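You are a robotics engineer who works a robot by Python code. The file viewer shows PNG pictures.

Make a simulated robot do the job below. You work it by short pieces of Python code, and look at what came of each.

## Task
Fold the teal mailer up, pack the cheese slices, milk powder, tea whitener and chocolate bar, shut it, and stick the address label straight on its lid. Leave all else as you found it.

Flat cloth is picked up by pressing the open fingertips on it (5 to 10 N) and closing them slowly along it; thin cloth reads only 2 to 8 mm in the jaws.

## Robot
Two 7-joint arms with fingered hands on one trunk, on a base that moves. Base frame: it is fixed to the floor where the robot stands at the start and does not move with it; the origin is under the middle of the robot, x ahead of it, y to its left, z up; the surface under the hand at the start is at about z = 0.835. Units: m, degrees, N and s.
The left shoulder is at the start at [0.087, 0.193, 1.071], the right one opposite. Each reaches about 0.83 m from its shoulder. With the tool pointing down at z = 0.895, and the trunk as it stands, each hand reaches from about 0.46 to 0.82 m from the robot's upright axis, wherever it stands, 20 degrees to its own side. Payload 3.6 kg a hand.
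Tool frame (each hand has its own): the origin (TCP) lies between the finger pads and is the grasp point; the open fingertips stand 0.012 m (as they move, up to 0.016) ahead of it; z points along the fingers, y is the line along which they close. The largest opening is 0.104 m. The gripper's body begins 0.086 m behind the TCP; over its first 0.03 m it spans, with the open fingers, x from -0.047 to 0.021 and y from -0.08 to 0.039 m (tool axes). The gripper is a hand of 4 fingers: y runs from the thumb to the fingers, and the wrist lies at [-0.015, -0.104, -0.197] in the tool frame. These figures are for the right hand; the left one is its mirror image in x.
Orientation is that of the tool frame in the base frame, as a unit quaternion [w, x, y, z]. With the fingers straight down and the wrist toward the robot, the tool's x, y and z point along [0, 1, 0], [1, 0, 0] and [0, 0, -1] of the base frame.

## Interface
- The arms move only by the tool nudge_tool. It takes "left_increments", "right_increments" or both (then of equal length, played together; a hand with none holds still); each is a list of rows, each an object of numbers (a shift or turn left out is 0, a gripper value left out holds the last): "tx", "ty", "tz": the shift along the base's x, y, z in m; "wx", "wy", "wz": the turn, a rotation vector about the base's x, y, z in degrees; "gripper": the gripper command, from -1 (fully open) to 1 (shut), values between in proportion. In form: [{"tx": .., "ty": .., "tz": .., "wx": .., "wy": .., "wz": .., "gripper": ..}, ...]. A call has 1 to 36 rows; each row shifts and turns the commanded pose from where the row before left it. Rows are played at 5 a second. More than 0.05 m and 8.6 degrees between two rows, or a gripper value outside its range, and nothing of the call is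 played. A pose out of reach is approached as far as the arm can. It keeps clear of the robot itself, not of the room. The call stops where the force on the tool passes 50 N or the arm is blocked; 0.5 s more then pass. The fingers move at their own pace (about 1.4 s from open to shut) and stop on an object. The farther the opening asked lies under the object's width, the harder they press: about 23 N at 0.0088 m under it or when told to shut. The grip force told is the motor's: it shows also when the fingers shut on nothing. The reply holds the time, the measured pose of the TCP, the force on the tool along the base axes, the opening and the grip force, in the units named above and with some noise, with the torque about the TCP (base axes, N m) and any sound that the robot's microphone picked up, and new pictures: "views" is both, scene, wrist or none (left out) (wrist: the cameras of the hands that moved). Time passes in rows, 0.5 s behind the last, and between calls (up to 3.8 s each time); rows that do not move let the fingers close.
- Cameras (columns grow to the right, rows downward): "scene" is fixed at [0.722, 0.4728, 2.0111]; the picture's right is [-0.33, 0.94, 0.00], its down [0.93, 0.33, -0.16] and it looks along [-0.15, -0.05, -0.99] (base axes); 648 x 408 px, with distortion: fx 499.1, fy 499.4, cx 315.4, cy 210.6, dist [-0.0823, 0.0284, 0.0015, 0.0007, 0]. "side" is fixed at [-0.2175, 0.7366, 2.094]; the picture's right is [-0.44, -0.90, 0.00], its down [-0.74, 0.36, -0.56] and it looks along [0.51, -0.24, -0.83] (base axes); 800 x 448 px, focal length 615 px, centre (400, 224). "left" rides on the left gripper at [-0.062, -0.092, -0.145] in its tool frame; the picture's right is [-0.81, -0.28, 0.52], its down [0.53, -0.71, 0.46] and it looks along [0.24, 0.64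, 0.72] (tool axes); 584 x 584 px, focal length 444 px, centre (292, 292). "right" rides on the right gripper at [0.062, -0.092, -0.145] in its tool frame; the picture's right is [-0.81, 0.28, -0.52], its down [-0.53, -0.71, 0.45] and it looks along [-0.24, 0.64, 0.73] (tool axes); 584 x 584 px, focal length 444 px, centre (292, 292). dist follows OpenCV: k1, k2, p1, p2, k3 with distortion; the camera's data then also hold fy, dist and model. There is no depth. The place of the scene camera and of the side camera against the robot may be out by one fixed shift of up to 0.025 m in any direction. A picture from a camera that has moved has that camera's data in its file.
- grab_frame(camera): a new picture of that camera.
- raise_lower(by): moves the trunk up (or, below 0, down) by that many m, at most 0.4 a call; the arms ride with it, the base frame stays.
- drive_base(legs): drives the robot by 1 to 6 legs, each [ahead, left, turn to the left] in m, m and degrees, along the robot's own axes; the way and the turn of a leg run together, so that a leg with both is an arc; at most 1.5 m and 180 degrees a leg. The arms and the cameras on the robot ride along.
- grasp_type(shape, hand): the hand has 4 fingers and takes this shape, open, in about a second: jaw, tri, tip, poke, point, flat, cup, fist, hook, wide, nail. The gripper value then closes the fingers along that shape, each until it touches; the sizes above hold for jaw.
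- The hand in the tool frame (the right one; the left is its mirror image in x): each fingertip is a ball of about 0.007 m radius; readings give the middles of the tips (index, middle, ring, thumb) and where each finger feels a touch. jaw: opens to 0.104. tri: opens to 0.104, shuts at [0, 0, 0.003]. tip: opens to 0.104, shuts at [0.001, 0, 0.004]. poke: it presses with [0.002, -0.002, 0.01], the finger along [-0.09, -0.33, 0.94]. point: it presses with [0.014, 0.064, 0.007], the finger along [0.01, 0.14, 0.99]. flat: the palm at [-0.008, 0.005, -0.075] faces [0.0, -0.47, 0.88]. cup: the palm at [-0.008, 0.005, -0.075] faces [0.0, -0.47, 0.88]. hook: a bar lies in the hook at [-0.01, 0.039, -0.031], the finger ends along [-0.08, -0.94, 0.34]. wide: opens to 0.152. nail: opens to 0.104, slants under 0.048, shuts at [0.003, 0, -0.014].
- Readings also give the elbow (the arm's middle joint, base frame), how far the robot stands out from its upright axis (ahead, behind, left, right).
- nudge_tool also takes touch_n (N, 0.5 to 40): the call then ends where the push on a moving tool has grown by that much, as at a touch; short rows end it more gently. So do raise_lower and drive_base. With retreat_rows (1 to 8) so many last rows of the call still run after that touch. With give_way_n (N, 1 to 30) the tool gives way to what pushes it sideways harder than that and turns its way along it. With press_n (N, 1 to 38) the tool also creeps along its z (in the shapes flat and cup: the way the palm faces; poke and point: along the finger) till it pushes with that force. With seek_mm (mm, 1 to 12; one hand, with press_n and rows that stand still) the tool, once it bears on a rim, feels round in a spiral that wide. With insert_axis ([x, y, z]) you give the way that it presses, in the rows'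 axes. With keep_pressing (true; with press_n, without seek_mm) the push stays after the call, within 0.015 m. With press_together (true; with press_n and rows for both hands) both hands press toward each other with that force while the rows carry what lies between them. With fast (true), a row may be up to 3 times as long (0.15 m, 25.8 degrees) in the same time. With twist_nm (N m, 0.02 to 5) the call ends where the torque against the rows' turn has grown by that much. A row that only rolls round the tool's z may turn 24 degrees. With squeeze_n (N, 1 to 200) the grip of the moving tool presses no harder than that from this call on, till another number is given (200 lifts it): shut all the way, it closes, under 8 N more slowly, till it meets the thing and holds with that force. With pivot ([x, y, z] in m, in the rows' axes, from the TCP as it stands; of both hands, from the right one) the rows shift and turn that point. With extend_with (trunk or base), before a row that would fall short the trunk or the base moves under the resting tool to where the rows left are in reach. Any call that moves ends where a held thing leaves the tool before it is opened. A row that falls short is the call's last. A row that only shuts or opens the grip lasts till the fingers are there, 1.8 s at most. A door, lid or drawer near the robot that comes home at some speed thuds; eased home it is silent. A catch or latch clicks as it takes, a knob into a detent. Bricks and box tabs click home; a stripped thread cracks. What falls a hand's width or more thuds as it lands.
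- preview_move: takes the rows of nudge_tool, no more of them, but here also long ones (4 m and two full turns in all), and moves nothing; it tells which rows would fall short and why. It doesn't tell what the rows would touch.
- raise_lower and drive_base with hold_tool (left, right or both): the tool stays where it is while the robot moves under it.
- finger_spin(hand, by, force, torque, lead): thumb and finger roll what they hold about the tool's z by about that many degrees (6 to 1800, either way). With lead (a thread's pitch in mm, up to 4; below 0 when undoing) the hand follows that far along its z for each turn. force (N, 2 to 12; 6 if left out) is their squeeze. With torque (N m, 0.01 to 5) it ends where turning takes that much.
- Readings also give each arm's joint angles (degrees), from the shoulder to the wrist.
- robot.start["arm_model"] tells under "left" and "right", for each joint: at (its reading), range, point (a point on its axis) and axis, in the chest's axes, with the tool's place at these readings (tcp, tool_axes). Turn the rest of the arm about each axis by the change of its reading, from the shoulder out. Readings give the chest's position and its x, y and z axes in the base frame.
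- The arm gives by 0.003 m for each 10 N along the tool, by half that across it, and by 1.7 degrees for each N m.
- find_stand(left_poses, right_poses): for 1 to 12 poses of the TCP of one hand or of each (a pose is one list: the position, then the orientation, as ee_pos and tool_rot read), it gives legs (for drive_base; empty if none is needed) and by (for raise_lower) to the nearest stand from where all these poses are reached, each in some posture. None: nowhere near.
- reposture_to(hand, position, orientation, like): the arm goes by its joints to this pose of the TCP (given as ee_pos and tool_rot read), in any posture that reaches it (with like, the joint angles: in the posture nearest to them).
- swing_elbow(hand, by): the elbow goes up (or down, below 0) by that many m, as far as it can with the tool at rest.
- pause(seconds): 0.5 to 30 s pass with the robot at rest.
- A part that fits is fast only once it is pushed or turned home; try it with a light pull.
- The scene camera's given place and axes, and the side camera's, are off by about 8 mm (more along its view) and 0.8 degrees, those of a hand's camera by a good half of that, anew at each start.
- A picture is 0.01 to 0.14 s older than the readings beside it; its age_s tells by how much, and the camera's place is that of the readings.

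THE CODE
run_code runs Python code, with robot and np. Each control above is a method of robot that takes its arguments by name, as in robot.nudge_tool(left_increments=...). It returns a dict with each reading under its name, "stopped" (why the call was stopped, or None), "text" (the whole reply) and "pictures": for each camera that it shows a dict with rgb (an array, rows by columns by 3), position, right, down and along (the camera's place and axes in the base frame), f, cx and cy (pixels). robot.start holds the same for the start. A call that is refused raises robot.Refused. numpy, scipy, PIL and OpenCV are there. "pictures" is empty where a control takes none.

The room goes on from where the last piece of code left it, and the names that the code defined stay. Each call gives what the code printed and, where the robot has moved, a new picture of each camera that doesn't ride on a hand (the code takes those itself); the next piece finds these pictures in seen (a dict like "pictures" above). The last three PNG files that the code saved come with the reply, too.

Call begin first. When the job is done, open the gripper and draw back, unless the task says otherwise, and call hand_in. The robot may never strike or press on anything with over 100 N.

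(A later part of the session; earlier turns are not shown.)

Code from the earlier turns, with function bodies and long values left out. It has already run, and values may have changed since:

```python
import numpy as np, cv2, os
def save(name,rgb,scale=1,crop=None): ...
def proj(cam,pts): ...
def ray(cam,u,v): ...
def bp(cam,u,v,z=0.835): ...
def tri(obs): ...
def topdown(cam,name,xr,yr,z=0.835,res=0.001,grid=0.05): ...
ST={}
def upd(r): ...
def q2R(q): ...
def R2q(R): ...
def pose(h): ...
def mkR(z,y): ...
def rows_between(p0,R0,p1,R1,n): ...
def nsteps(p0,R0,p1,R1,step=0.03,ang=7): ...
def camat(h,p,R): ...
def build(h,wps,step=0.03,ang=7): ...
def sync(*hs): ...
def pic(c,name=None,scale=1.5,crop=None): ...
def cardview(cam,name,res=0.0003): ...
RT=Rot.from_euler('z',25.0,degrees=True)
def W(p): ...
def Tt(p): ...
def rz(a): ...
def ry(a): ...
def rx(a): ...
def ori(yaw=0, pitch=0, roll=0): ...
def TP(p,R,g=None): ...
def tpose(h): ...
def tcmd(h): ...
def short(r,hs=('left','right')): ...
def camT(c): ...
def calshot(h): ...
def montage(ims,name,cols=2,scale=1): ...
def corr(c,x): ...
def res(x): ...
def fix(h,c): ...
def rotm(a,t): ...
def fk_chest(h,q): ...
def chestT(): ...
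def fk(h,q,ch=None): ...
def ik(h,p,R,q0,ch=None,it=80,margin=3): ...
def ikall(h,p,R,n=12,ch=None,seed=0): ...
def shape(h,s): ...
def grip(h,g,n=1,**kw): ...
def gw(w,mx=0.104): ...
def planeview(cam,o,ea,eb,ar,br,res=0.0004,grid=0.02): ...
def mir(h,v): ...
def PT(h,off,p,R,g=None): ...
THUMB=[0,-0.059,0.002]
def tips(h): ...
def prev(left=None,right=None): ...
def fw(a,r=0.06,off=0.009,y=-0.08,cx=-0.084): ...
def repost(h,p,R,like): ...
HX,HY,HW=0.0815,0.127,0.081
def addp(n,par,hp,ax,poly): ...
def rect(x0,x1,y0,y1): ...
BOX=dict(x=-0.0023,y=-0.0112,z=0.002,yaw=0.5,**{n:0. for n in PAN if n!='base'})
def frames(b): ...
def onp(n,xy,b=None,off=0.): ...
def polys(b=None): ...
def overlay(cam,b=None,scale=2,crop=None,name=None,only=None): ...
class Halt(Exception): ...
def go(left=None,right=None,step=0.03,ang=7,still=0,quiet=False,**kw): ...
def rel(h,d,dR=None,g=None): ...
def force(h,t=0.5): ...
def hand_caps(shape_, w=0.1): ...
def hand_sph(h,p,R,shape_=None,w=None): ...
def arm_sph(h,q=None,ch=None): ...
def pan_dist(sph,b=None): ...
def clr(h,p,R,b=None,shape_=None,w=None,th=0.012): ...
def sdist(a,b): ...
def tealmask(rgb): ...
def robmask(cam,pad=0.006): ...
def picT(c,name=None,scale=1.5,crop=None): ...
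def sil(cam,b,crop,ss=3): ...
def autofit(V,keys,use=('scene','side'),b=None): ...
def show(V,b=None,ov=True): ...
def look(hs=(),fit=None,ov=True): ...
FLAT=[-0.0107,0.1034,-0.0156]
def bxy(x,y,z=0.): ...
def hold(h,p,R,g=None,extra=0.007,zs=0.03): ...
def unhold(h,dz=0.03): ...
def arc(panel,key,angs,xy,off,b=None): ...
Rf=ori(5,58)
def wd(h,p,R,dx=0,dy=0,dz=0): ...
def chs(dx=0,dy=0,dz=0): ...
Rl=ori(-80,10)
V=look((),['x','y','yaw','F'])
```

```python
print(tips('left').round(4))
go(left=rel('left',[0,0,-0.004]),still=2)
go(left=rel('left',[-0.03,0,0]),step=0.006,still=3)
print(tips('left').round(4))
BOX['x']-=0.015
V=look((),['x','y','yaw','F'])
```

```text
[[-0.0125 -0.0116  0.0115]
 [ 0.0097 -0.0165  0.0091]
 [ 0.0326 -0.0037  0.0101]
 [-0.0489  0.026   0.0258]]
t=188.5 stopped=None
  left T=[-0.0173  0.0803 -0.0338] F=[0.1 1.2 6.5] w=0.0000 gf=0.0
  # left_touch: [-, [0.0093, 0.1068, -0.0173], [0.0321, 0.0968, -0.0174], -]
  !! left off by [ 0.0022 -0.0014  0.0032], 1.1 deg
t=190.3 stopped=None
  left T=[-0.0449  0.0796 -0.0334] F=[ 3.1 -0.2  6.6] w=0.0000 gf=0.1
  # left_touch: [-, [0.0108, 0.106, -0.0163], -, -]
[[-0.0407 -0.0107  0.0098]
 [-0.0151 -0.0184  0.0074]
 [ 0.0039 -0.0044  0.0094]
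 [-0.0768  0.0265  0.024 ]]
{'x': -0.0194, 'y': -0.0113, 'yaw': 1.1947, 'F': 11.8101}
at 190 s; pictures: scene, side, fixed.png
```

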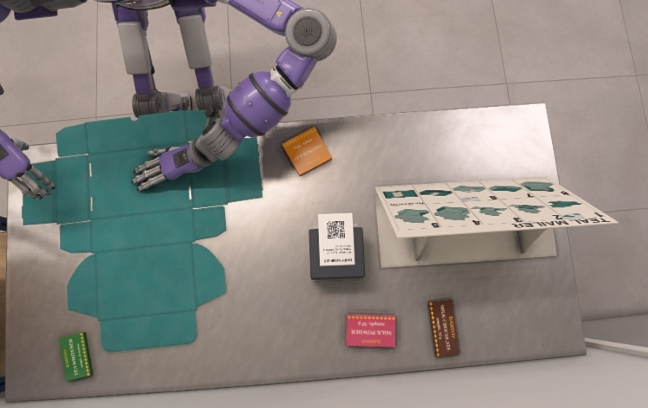

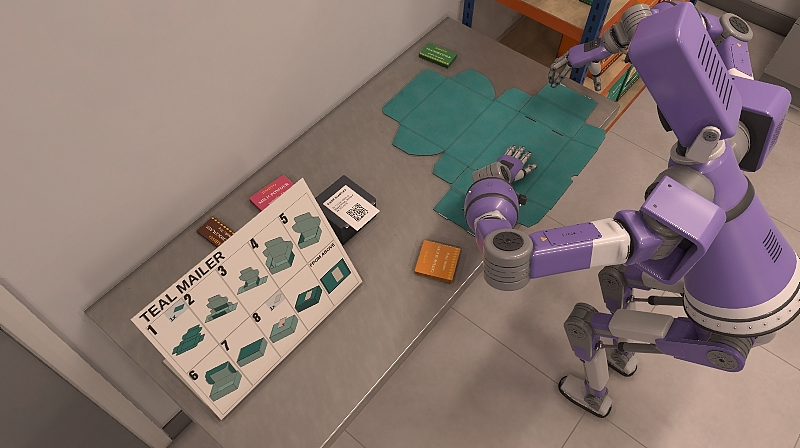

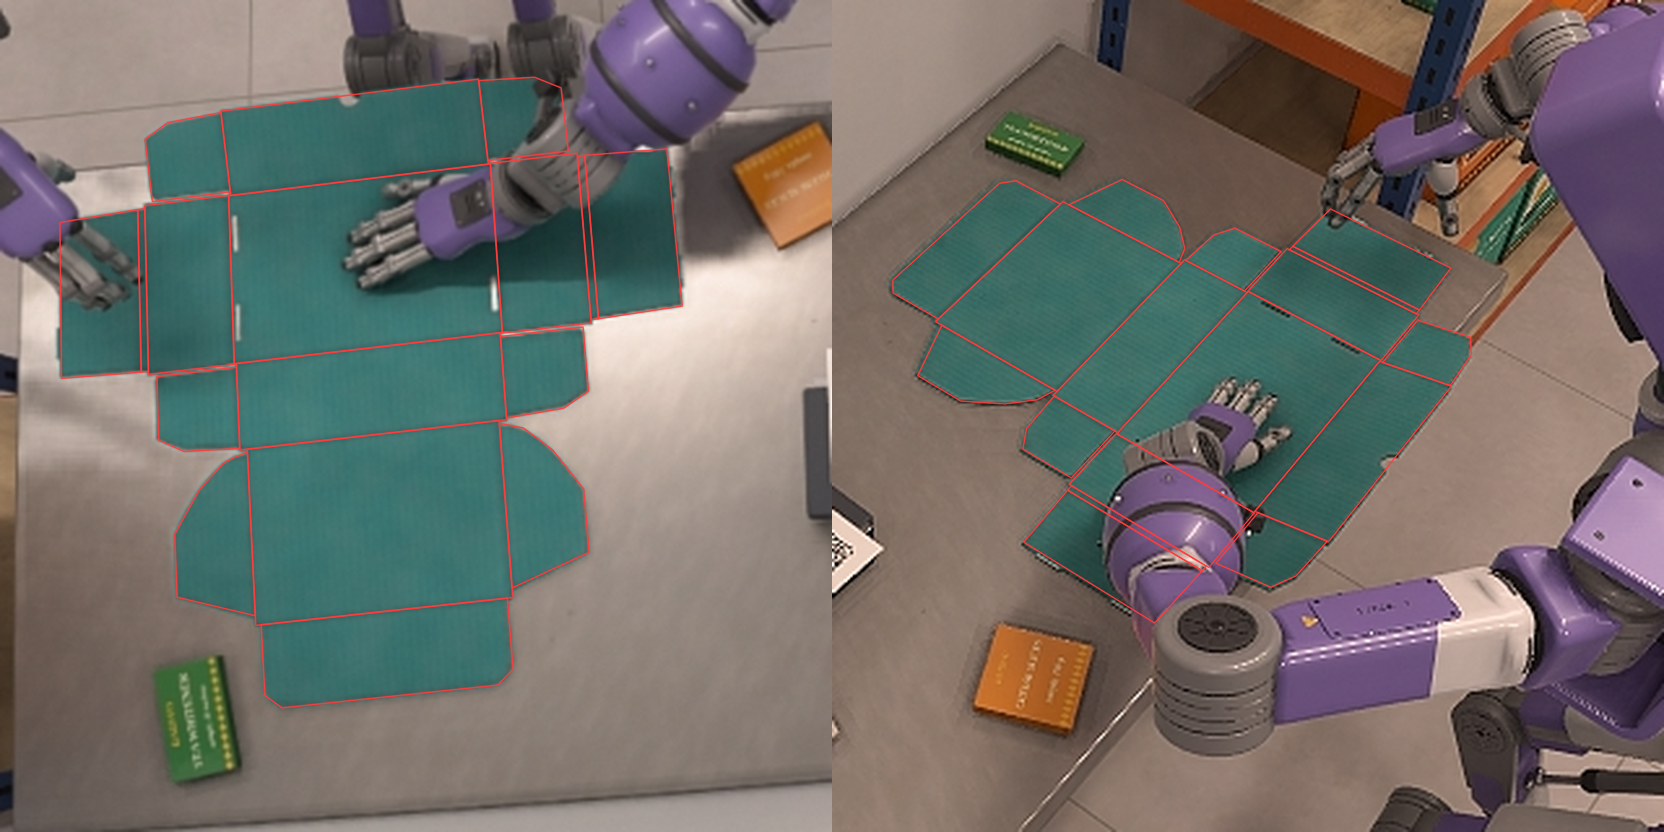

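```python
unhold('left',0.10)
go(left=TP([0.03,0.10,0.13],ori(-65,0)),right=TP([-0.02,-0.16,0.14],ori(15,10)))
shape('left','jaw')
r=upd(robot.drive_base(legs=[[-0.18,0,0]]));short(r);sync()
go(right=[PT('right',THUMB,[-0.215,-0.09,0.04],ori(10,45)),PT('right',THUMB,[-0.22,-0.085,-0.015],ori(5,58))])
V=look((),['x','y','yaw','F'])
go(left=TP(bxy(0.005,0.015,0.07),ori(-72),-1))
hold('left',bxy(0.005,0.015),ori(-72),None,0.011)
print(tips('left').round(3),ST['left_joint angles'],ST['right_joint angles'])
Rf=ori(5,58);YT=-0.075
sched=[(15,-0.016),(30,-0.013),(45,-0.011),(60,-0.010),(75,-0.010),(90,-0.010),(105,-0.010),(120,-0.010),(135,-0.010)]
for a,o in sched:
    bb=dict(BOX,F=a);p=onp('F',(-HX-0.068,YT),bb,o)
    print(a,p.round(3),clr('right',p-Rf.apply(THUMB),Rf,bb),sdist(hand_sph('right',p-Rf.apply(THUMB),Rf),hand_sph('left',*tpose('left'))).round(3),clr('left',*tpose('left'),bb))
```

```text
t=193.7 stopped=None
  left T=[0.0313 0.0991 0.1292] F=[-0.1 -0.   0.3] w=0.0959 gf=0.1
  right T=[-0.0196 -0.1617  0.1393] F=[ 0.3 -0.8 -0.2] w=0.1030 gf=0.0
t=196.6 stopped=None
  left T=[-0.1489  0.0995  0.131 ] F=[-0.3 -0.2 -0.7] w=0.0962 gf=0.1
  right T=[-0.2005 -0.1605  0.1392] F=[ 1.  -0.  -0.3] w=0.1030 gf=0.1
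t=197.9 stopped=None
  right T=[-0.1874 -0.1267  0.1159] F=[0.  0.5 0.5] w=0.1030 gf=0.0
  # right hand out of reach, approached as far as the arm can: row 3 (row 3: joint 4 at its end (1 is at the shoulder); short by 0.008 m and 3.0 degrees)
Traceback (most recent call last):
  File "code32", line 6, in <module>
    go(right=[PT('right',THUMB,[-0.215,-0.09,0.04],ori(10,45)),PT('right',THUMB,[-0.22,-0.085,-0.015],ori(5,58))])
    ~~^^^^^^^^^^^^^^^^^^^^^^^^^^^^^^^^^^^^^^^^^^^^^^^^^^^^^^^^^^^^^^^^^^^^^^^^^^^^^^^^^^^^^^^^^^^^^^^^^^^^^^^^^^^^
  File "code17", line 23, in go
    if bad or(r['stopped'] and 'touch_n' not in kw): raise Halt()
                                                     ^^^^^^^^^^^^
Halt
at 198 s; pictures: scene, side
```

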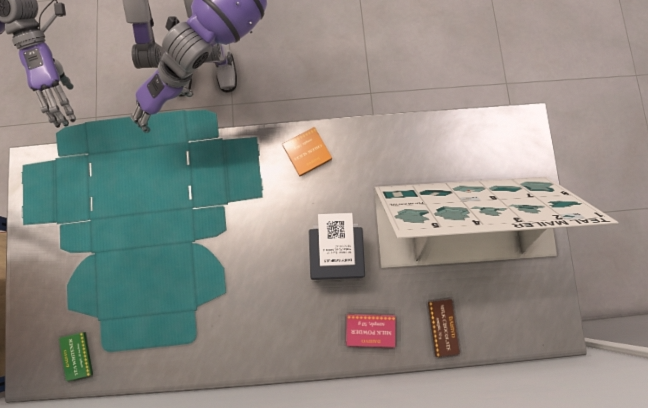

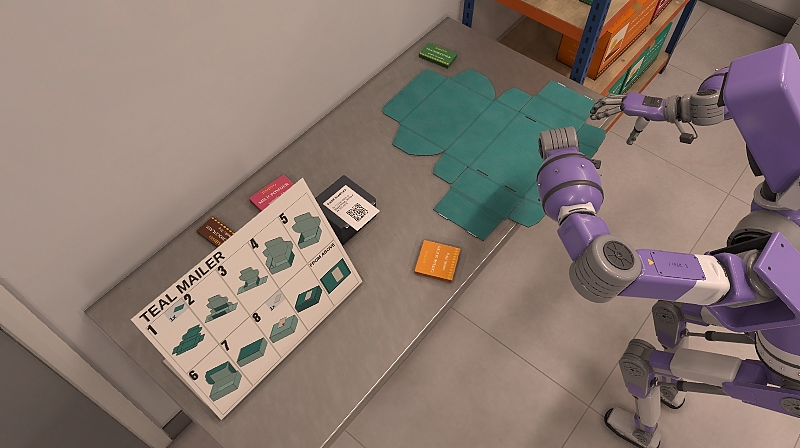

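```python
_go=go
def go(left=None,right=None,step=0.03,ang=7,chk=True,**kw):
    if chk:
        rows={h:build(h,[w] if isinstance(w,tuple) else w,max(step,0.03),ang)[0] for h,w in(('left',left),('right',right)) if w is not None}
        n=max(len(v) for v in rows.values())
        if n<=36:
            t=robot.preview_move(**{h+'_increments':v+[{'tx':0.}]*(n-len(v)) for h,v in rows.items()})['text']
            if 'fall short' in t:
                print('PREVIEW (%d rows):'%n,'\n'.join(l for l in t.split('\n') if 'fingertips at' not in l));raise Halt()
    return _go(left=left,right=right,step=step,ang=ang,**kw)
go(right=[PT('right',THUMB,[-0.22,-0.085,-0.005],ori(10,25)),PT('right',THUMB,[-0.21,-0.085,-0.025],ori(5,58))])
V=look((),['x','y','yaw','F'])
go(left=TP(bxy(0.005,0.015,0.07),ori(-72),-1))
hold('left',bxy(0.005,0.015),ori(-72),None,0.011)
print(tips('left').round(3),ST['left_joint angles'],ST['right_joint angles'])
Rf=ori(5,58);YT=-0.075
sched=[(15,-0.016),(30,-0.013),(45,-0.011),(60,-0.010),(75,-0.010),(90,-0.010),(105,-0.010),(120,-0.010),(135,-0.010)]
for a,o in sched:
    bb=dict(BOX,F=a);p=onp('F',(-HX-0.068,YT),bb,o)
    print(a,p.round(3),clr('right',p-Rf.apply(THUMB),Rf,bb),sdist(hand_sph('right',p-Rf.apply(THUMB),Rf),hand_sph('left',*tpose('left'))).round(3),clr('left',*tpose('left'),bb))
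```

```text
t=203.3 stopped=None
  right T=[-0.1806 -0.0827  0.0276] F=[-0.4  0.2  0.4] w=0.1030 gf=0.0
{'x': -0.0199, 'y': -0.011, 'yaw': 1.0764, 'F': 9.7785}
t=208.2 stopped=None
  left T=[-0.0129  0.0047  0.0683] F=[ 0.6 -0.2 -0.5] w=0.0962 gf=0.0
t=212.2 stopped=stopped in row 7 (left hand): the force on the tool changed by as much as was asked; the commanded pose now lies on the row's line, as far along as the tool got
  left T=[-0.0146  0.0033  0.0141] F=[-0.   0.1  0.5] w=0.0961 gf=0.1
  # left_touch: [-, [0.0077, 0.0622, 0.0123], -, -]
  # stopped in row 7 (left hand): the force on the tool changed by as much as was asked; the commanded pose now lies on the row's line, as far along as the tool got
  !! left off by [0.0007 0.0008 0.0083], 1.4 deg
t=214.3 stopped=None
  left T=[-0.0139  0.004   0.0114] F=[-2.8  2.1 14.4] w=0.0953 gf=0.0
  # left_touch: [-, [0.0087, 0.0614, 0.0106], -, [-0.0001, -0.0596, 0.0077]]
[[-0.002 -0.051  0.01 ]
 [ 0.014 -0.048  0.01 ]
 [ 0.03  -0.045  0.012]
 [-0.031  0.062  0.009]] [125.0, 16.1, -100.2, 49.6, 125.8, -54.6, -50.0] [75.6, 46.3, -85.6, 134.1, -50.1, -80.9, 90.5]
15 [-0.17  -0.089  0.004] {'F': -1} 0.087 {'base': -3, 'table': -1}
30 [-0.165 -0.089  0.025] {'F': 1} 0.087 {'base': -3, 'table': -1}
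45 [-0.156 -0.089  0.042] {'F': 2} 0.086 {'base': -3, 'table': -1}
60 [-0.143 -0.088  0.056] {'F': 1} 0.084 {'base': -3, 'table': -1}
75 [-0.127 -0.088  0.065] {'F': 1} 0.081 {'base': -3, 'table': -1}
90 [-0.11  -0.088  0.07 ] {'F': 1} 0.076 {'base': -3, 'table': -1}
105 [-0.092 -0.087  0.07 ] {'F': 1} 0.071 {'base': -3, 'table': -1}
120 [-0.075 -0.087  0.066] {'F': 1} 0.06 {'base': -3, 'table': -1}
135 [-0.059 -0.087  0.057] {'F': 1} 0.047 {'base': -3, 'F': -3, 'table': -1}
at 215 s; pictures: scene, side, fixed.png
```

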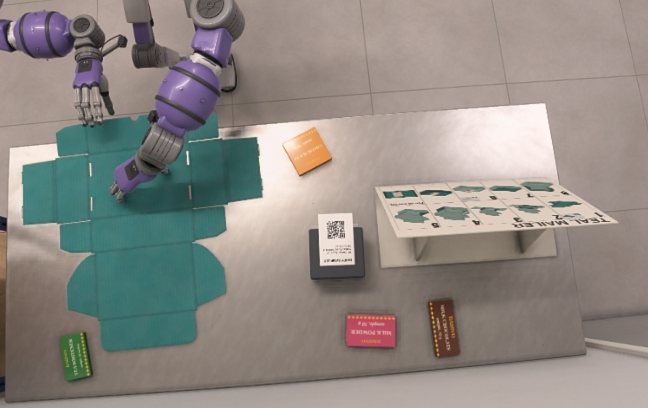

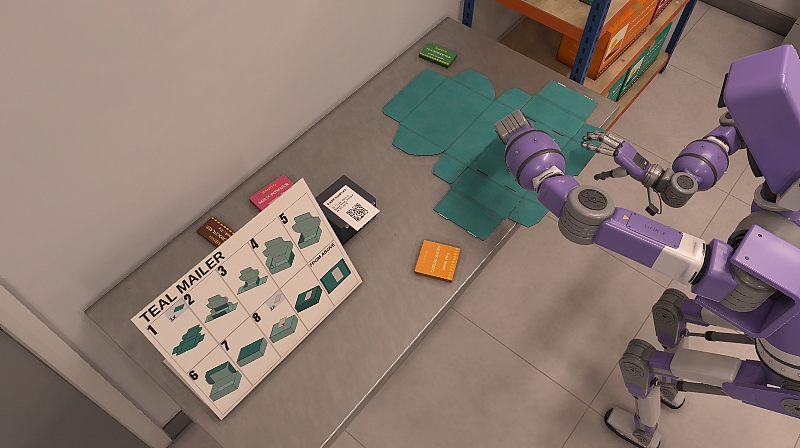

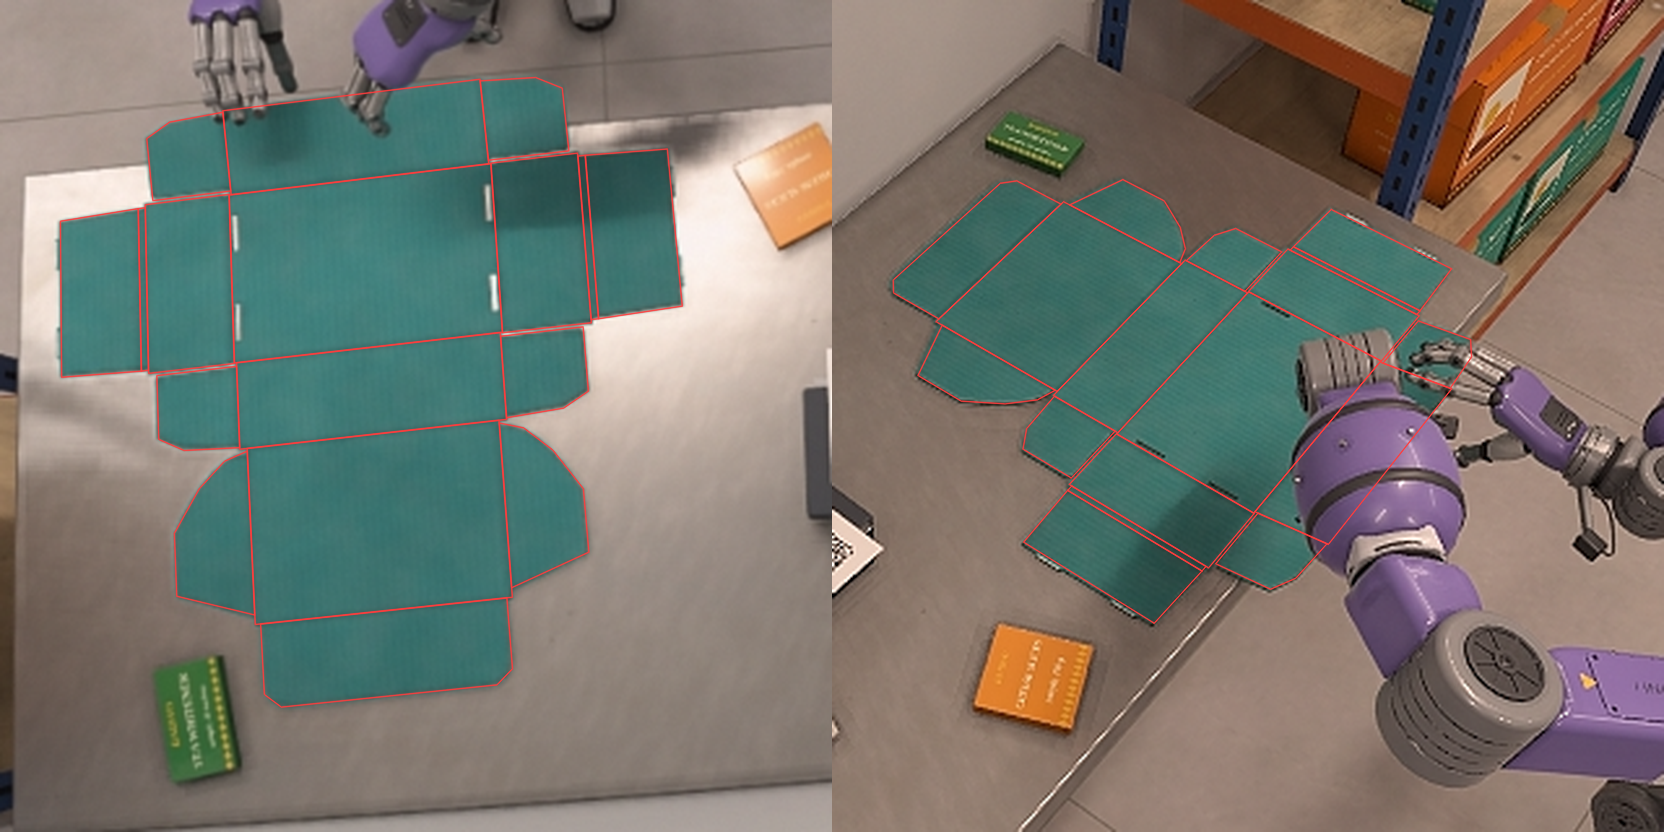

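```python
YT=-0.05
def fpt(a,o=None):
    o=np.interp(a,*zip(*sched)) if o is None else o
    return onp('F',(-HX-0.068,YT),dict(BOX,F=a),o+0.001)
go(right=PT('right',THUMB,[-0.170,-0.062,-0.012],Rf),step=0.015)
for a0,a1 in((15,30),(30,60),(60,90),(90,110)):
    go(right=[PT('right',THUMB,fpt(a),Rf) for a in np.arange(a0+5,a1+1,5)],step=0.007,still=3,quiet=True)
    F=RT.inv().apply(ST['right_mean force']);print(a1,F.round(1),'normal',round(-F[0]*np.sin(np.radians(a1))-F[2]*np.cos(np.radians(a1)),2))
BOX['F']=110
V=look(('right',),['x','y','yaw','F']);os.rename('fixed.png','f1.png')
go(right=[PT('right',THUMB,fpt(a),Rf) for a in (100,90,80,70,60)],step=0.012)
BOX['F']=82
V=look(('right',),['x','y','yaw','F'])
```

```text
!! right off by [-0.0017 -0.002   0.002 ], 0.2 deg
t=218.9 stopped=None
  right T=[-0.1422 -0.0615  0.0411] F=[-0.3 -0.4 -0.5] w=0.1030 gf=0.1
  # left_touch: [-, [0.0085, 0.0629, 0.0113], -, [-0.0031, -0.0634, 0.0079]]
  !! right off by [-0.0005 -0.0037 -0.0003], 0.2 deg
30 [-0.6  0.  -1.9] normal 1.97
60 [-2.3 -0.8 -4.3] normal 4.16
  !! right off by [-0.0009 -0.0028  0.0006], 0.5 deg
90 [-3.  -0.6 -1.9] normal 2.96
110 [-3.1  0.2 -0.6] normal 2.72
{'x': -0.0193, 'y': -0.0117, 'yaw': 1.3565, 'F': 117.3013}
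t=234.9 stopped=None
  right T=[-0.112  -0.0645  0.1082] F=[ 0.2 -0.4 -0.4] w=0.0970 gf=0.1
  # left_touch: [-, [0.008, 0.0624, 0.0123], -, [-0.0039, -0.0624, 0.0079]]
{'x': -0.019, 'y': -0.0114, 'yaw': 1.3303, 'F': 79.5269}
at 237 s; pictures: scene, side, f1.png, fixed.png, hands.png
```

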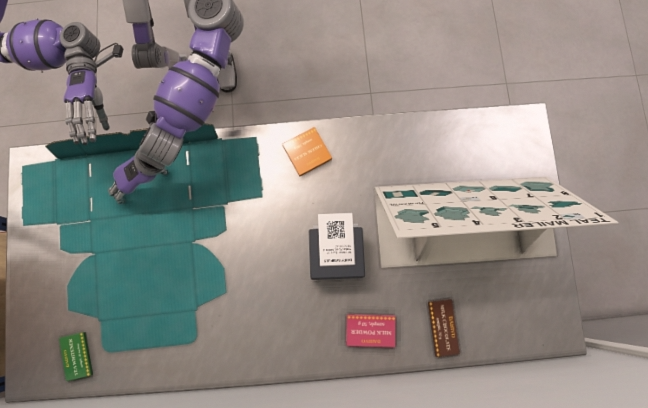

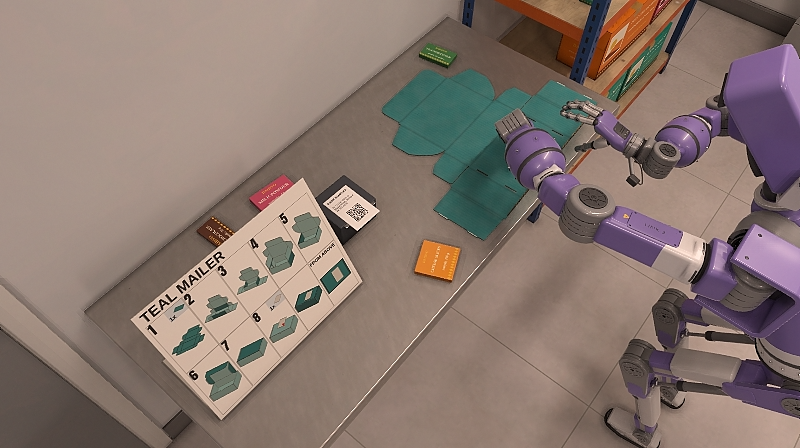

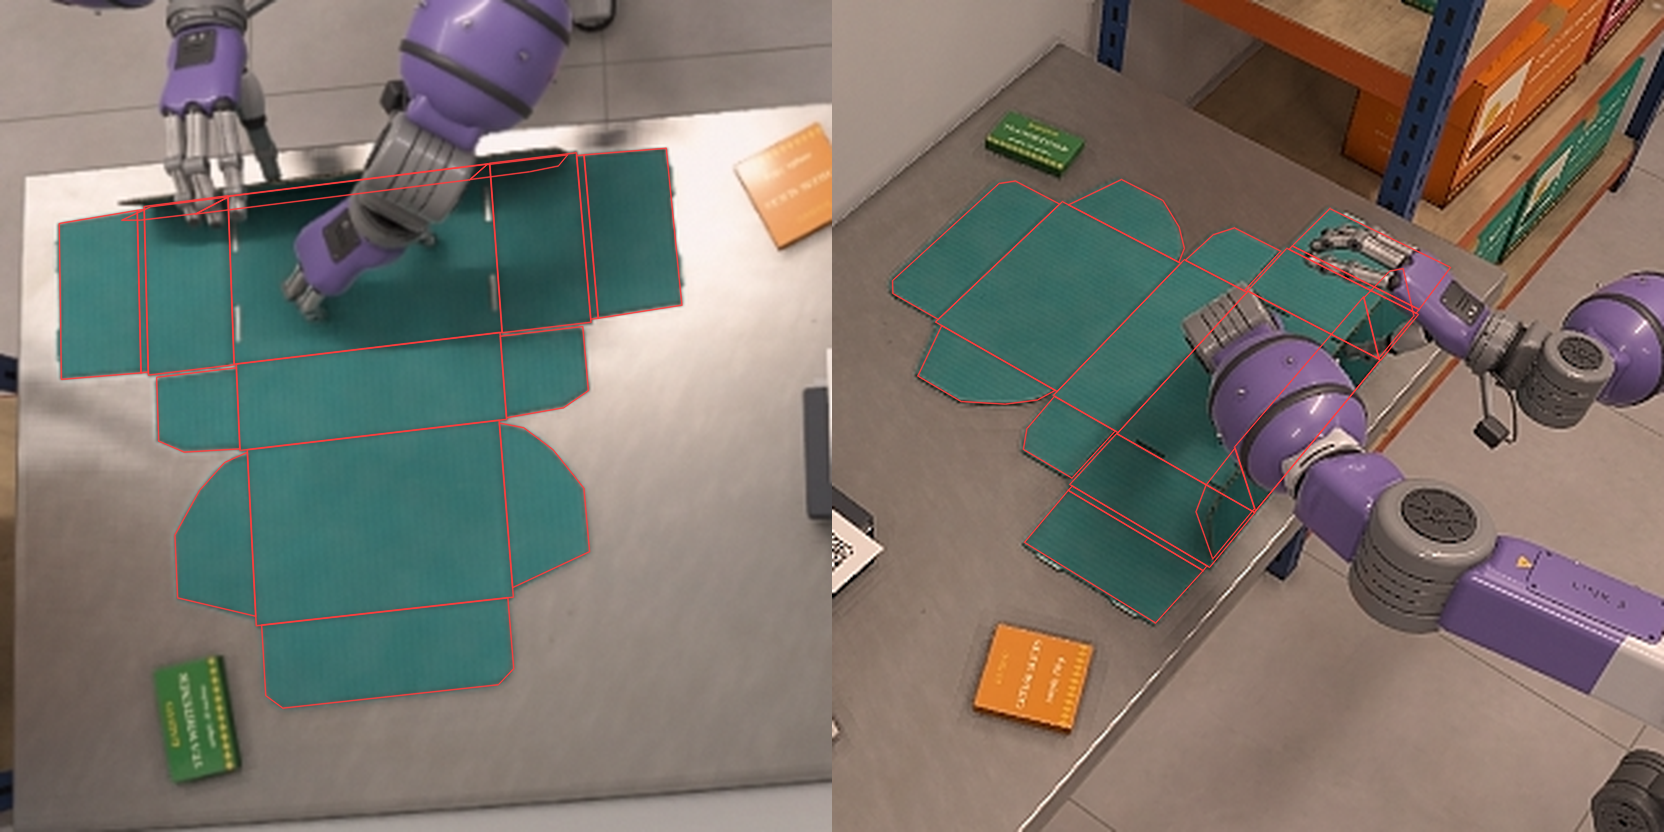

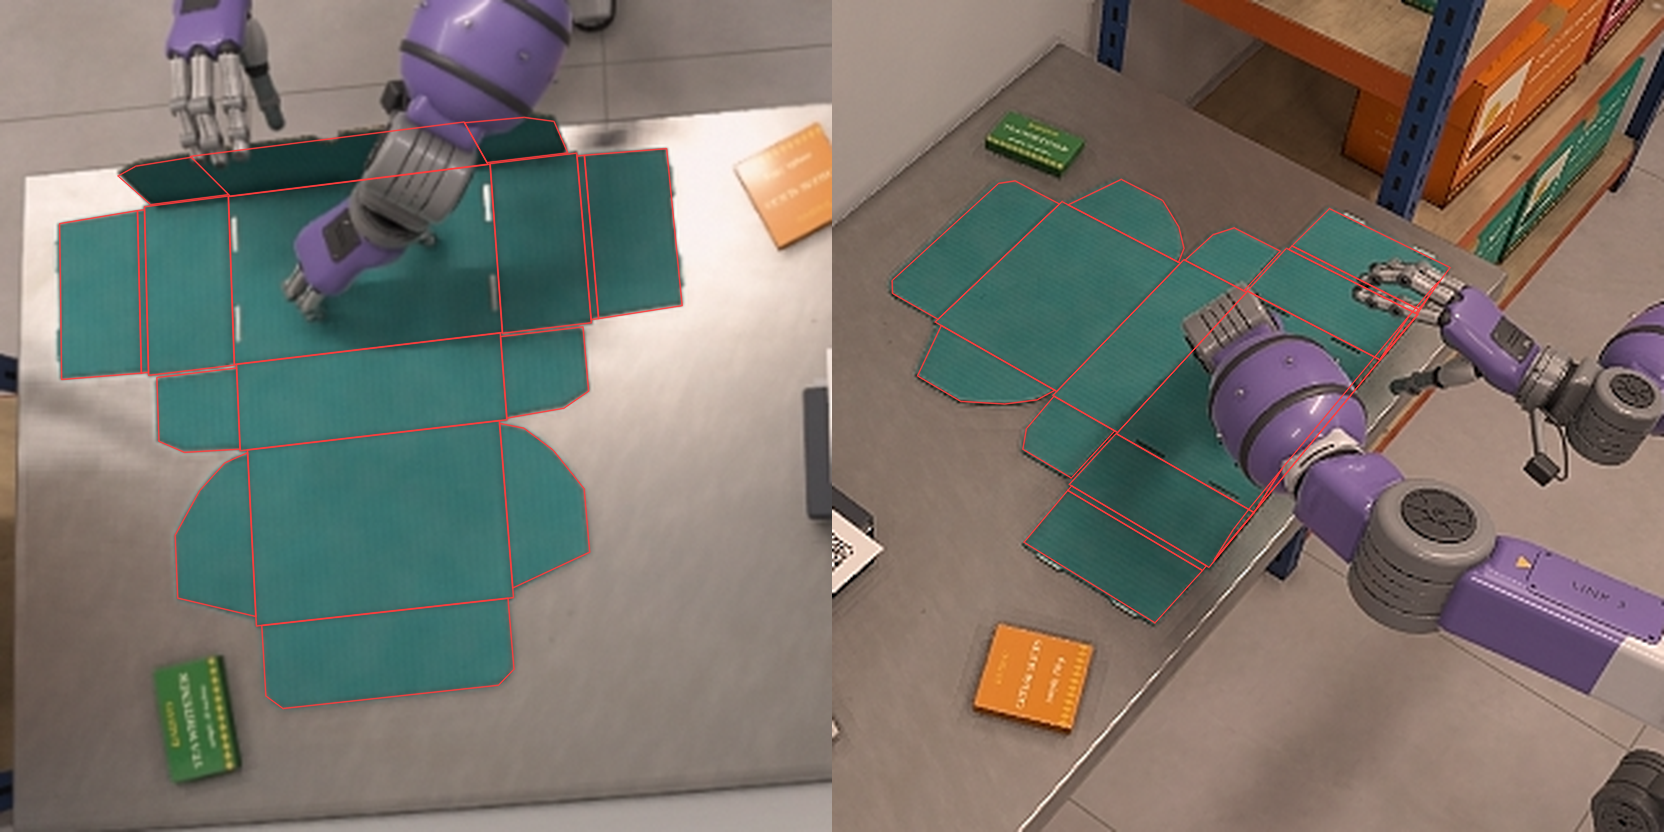

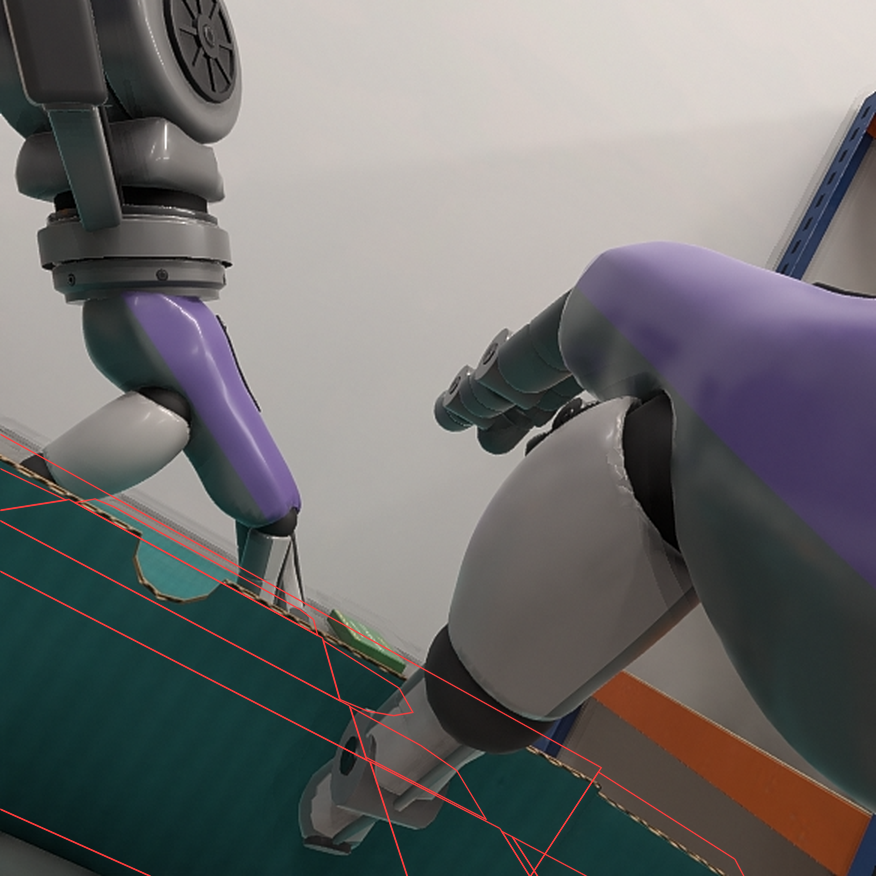

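```python
go(right=[PT('right',THUMB,fpt(a),Rf) for a in (70,80,90,100,110,117,124)],step=0.008,still=3)
go(right=[PT('right',THUMB,fpt(a),Rf) for a in (115,105,95,85,75,65)],step=0.012)
BOX['F']=89
V=look(('right',),['x','y','yaw','F'])
```

```text
t=242.8 stopped=None
  right T=[-0.04   -0.0608  0.1141] F=[-3.6  0.3  0.2] w=0.0940 gf=0.1
  # left_touch: [-, [0.0072, 0.062, 0.0109], -, [-0.0042, -0.0622, 0.0079]]
  # right_touch: [-, -, -, [-0.0019, -0.0591, 0.0082]]
t=245.2 stopped=None
  right T=[-0.1071 -0.0639  0.1108] F=[-0.5 -0.5 -0.2] w=0.0987 gf=0.1
  # left_touch: [-, [0.0081, 0.0619, 0.0105], -, [-0.0039, -0.0629, 0.0083]]
{'x': -0.0192, 'y': -0.0118, 'yaw': 1.3981, 'F': 88.9001}
at 247 s; pictures: scene, side, fixed.png, hands.png
```

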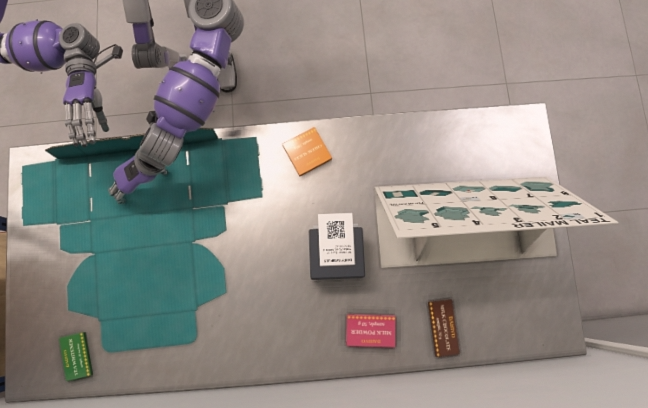

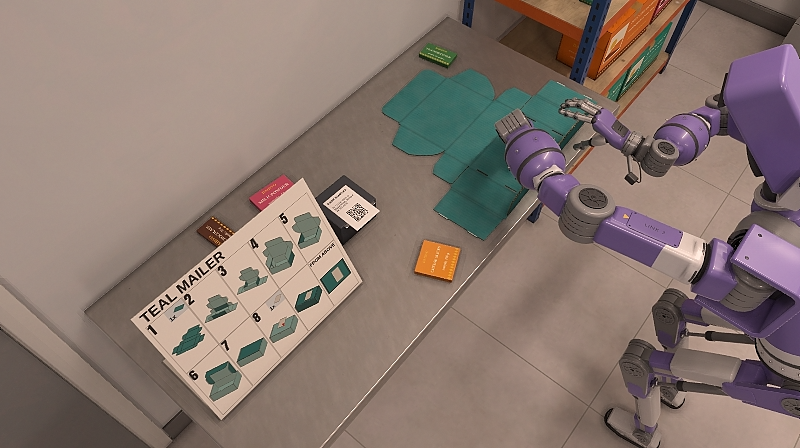

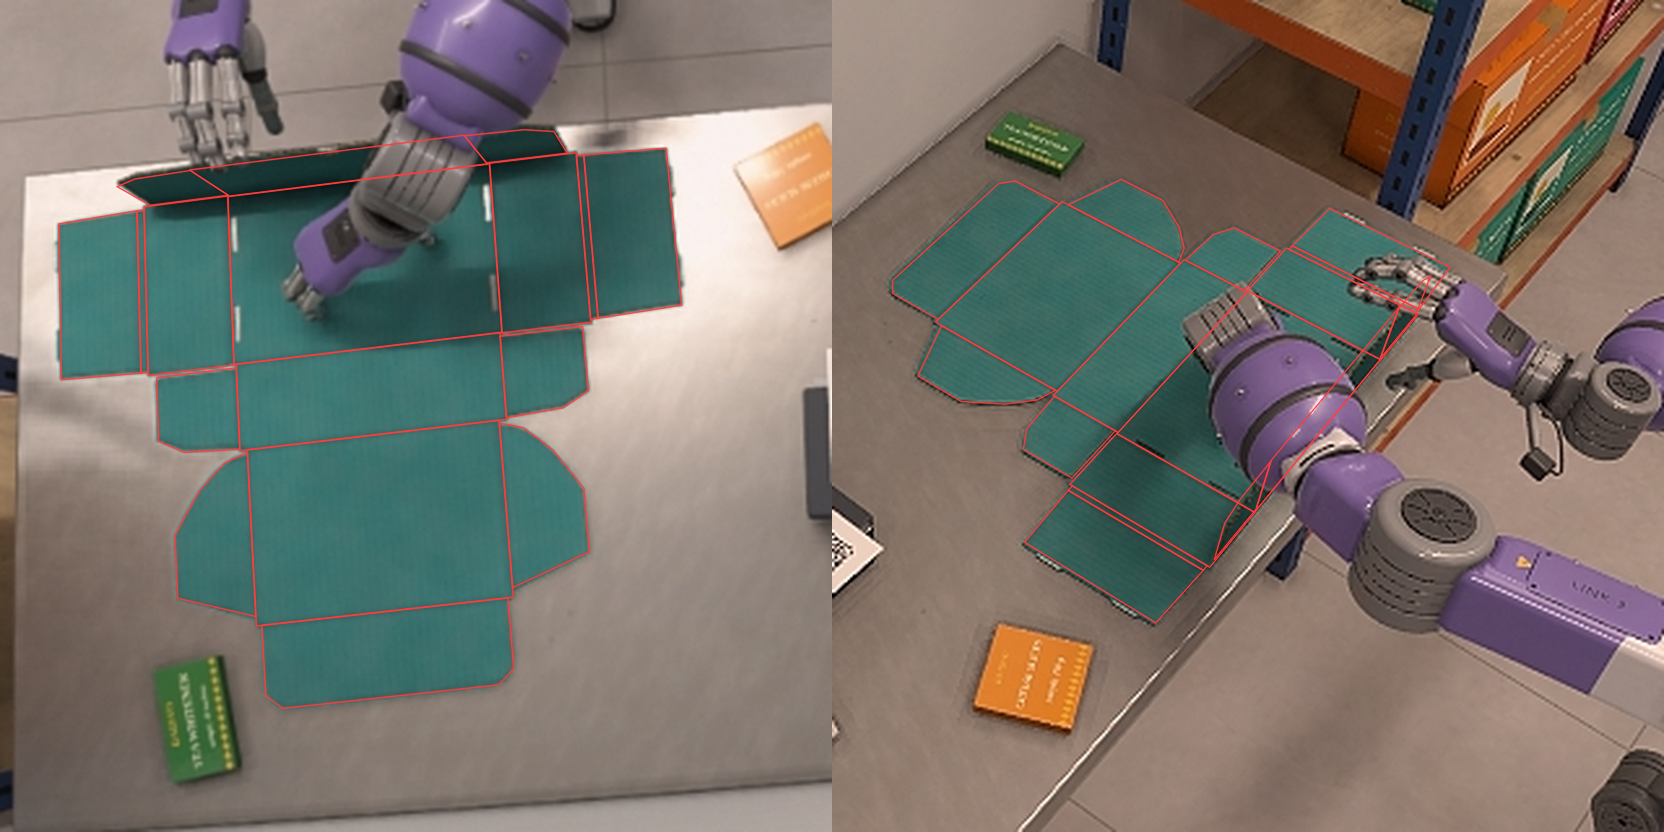

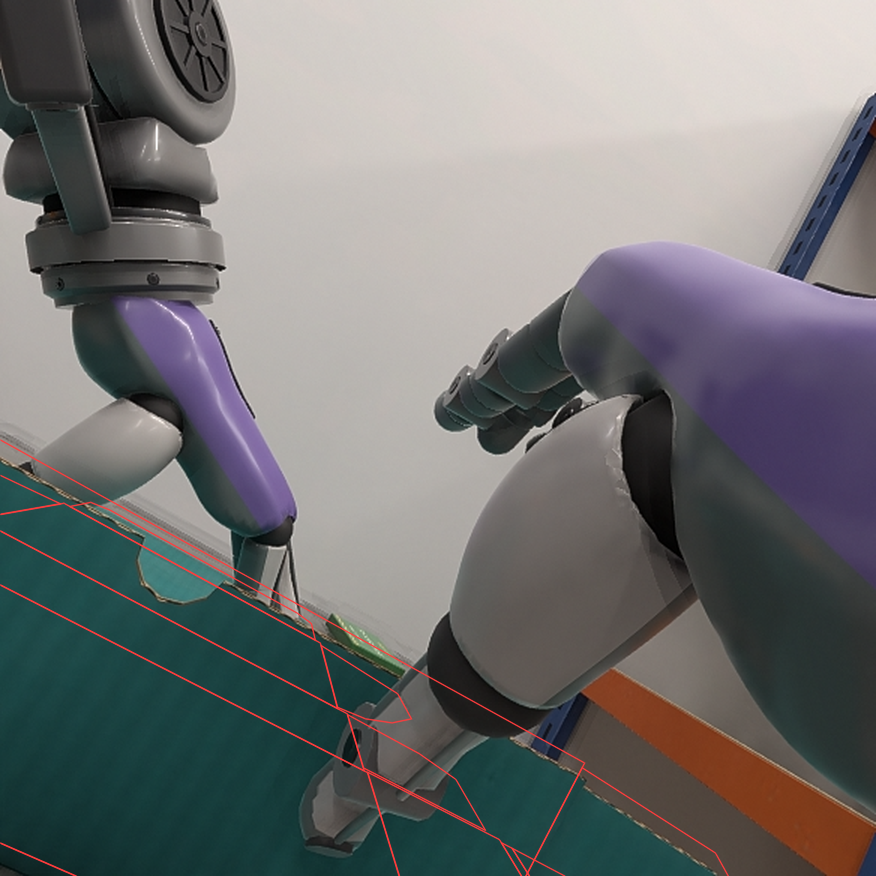

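```python
BOX['F']=88
unhold('left',0.11)
go(left=TP([-0.07,0.19,0.15],ori(-45,5)),right=[rel('right',[0,0,0.04]),TP([-0.10,-0.05,0.17],ori(0,10))])
shape('left','flat')
r=upd(robot.drive_base(legs=[[0.16,0,0]]));short(r);sync()
Rl=ori(-50,12)
yb=BOX['yaw']
go(left=PT('left',FLAT,bxy(0.215,0.235,0.03),Rl),right=TP(bxy(-HX-0.002,0.04,0.125),ori(yb,0),gw(0.05)))
print(ST['right_joint angles'],ST['left_joint angles'],Tt(ST['left_elbow']).round(2),tips('left').round(3))
V=look(('left','right'),['x','y','yaw','F'])
```

```text
!! right off by [ 0.0007 -0.0035 -0.0023], 0.7 deg
t=254.2 stopped=None
  left T=[-0.0706  0.192   0.1487] F=[ 0.3  0.6 -0.6] w=0.1028 gf=0.3
  right T=[-0.0993 -0.0535  0.1677] F=[ 0.   0.3 -0.4] w=0.0986 gf=0.0
t=256.8 stopped=None
  left T=[0.0889 0.1898 0.1476] F=[0.  0.1 0.6] w=0.0002 gf=0.0
  right T=[ 0.0606 -0.0541  0.1693] F=[ 0.4 -0.2  0.3] w=0.0986 gf=0.0
t=259.3 stopped=None
  left T=[ 0.1177  0.296  -0.005 ] F=[ 0.2  0.1 -1. ] w=0.0002 gf=0.2
  right T=[-0.1053  0.0285  0.1255] F=[-0.1 -0.3 -0.2] w=0.0495 gf=0.0
[138.7, 18.4, -84.8, 126.5, 71.1, -99.6, 104.0] [121.3, 57.3, -99.8, 66.5, 136.6, -46.1, -62.3] [-0.25  0.43  0.23] [[0.165 0.223 0.035]
 [0.19  0.227 0.036]
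 [0.201 0.247 0.039]
 [0.117 0.235 0.053]]
{'x': -0.0192, 'y': -0.0118, 'yaw': 1.3341, 'F': 87.6748}
at 259 s; pictures: scene, side, fixed.png, hands.png
```

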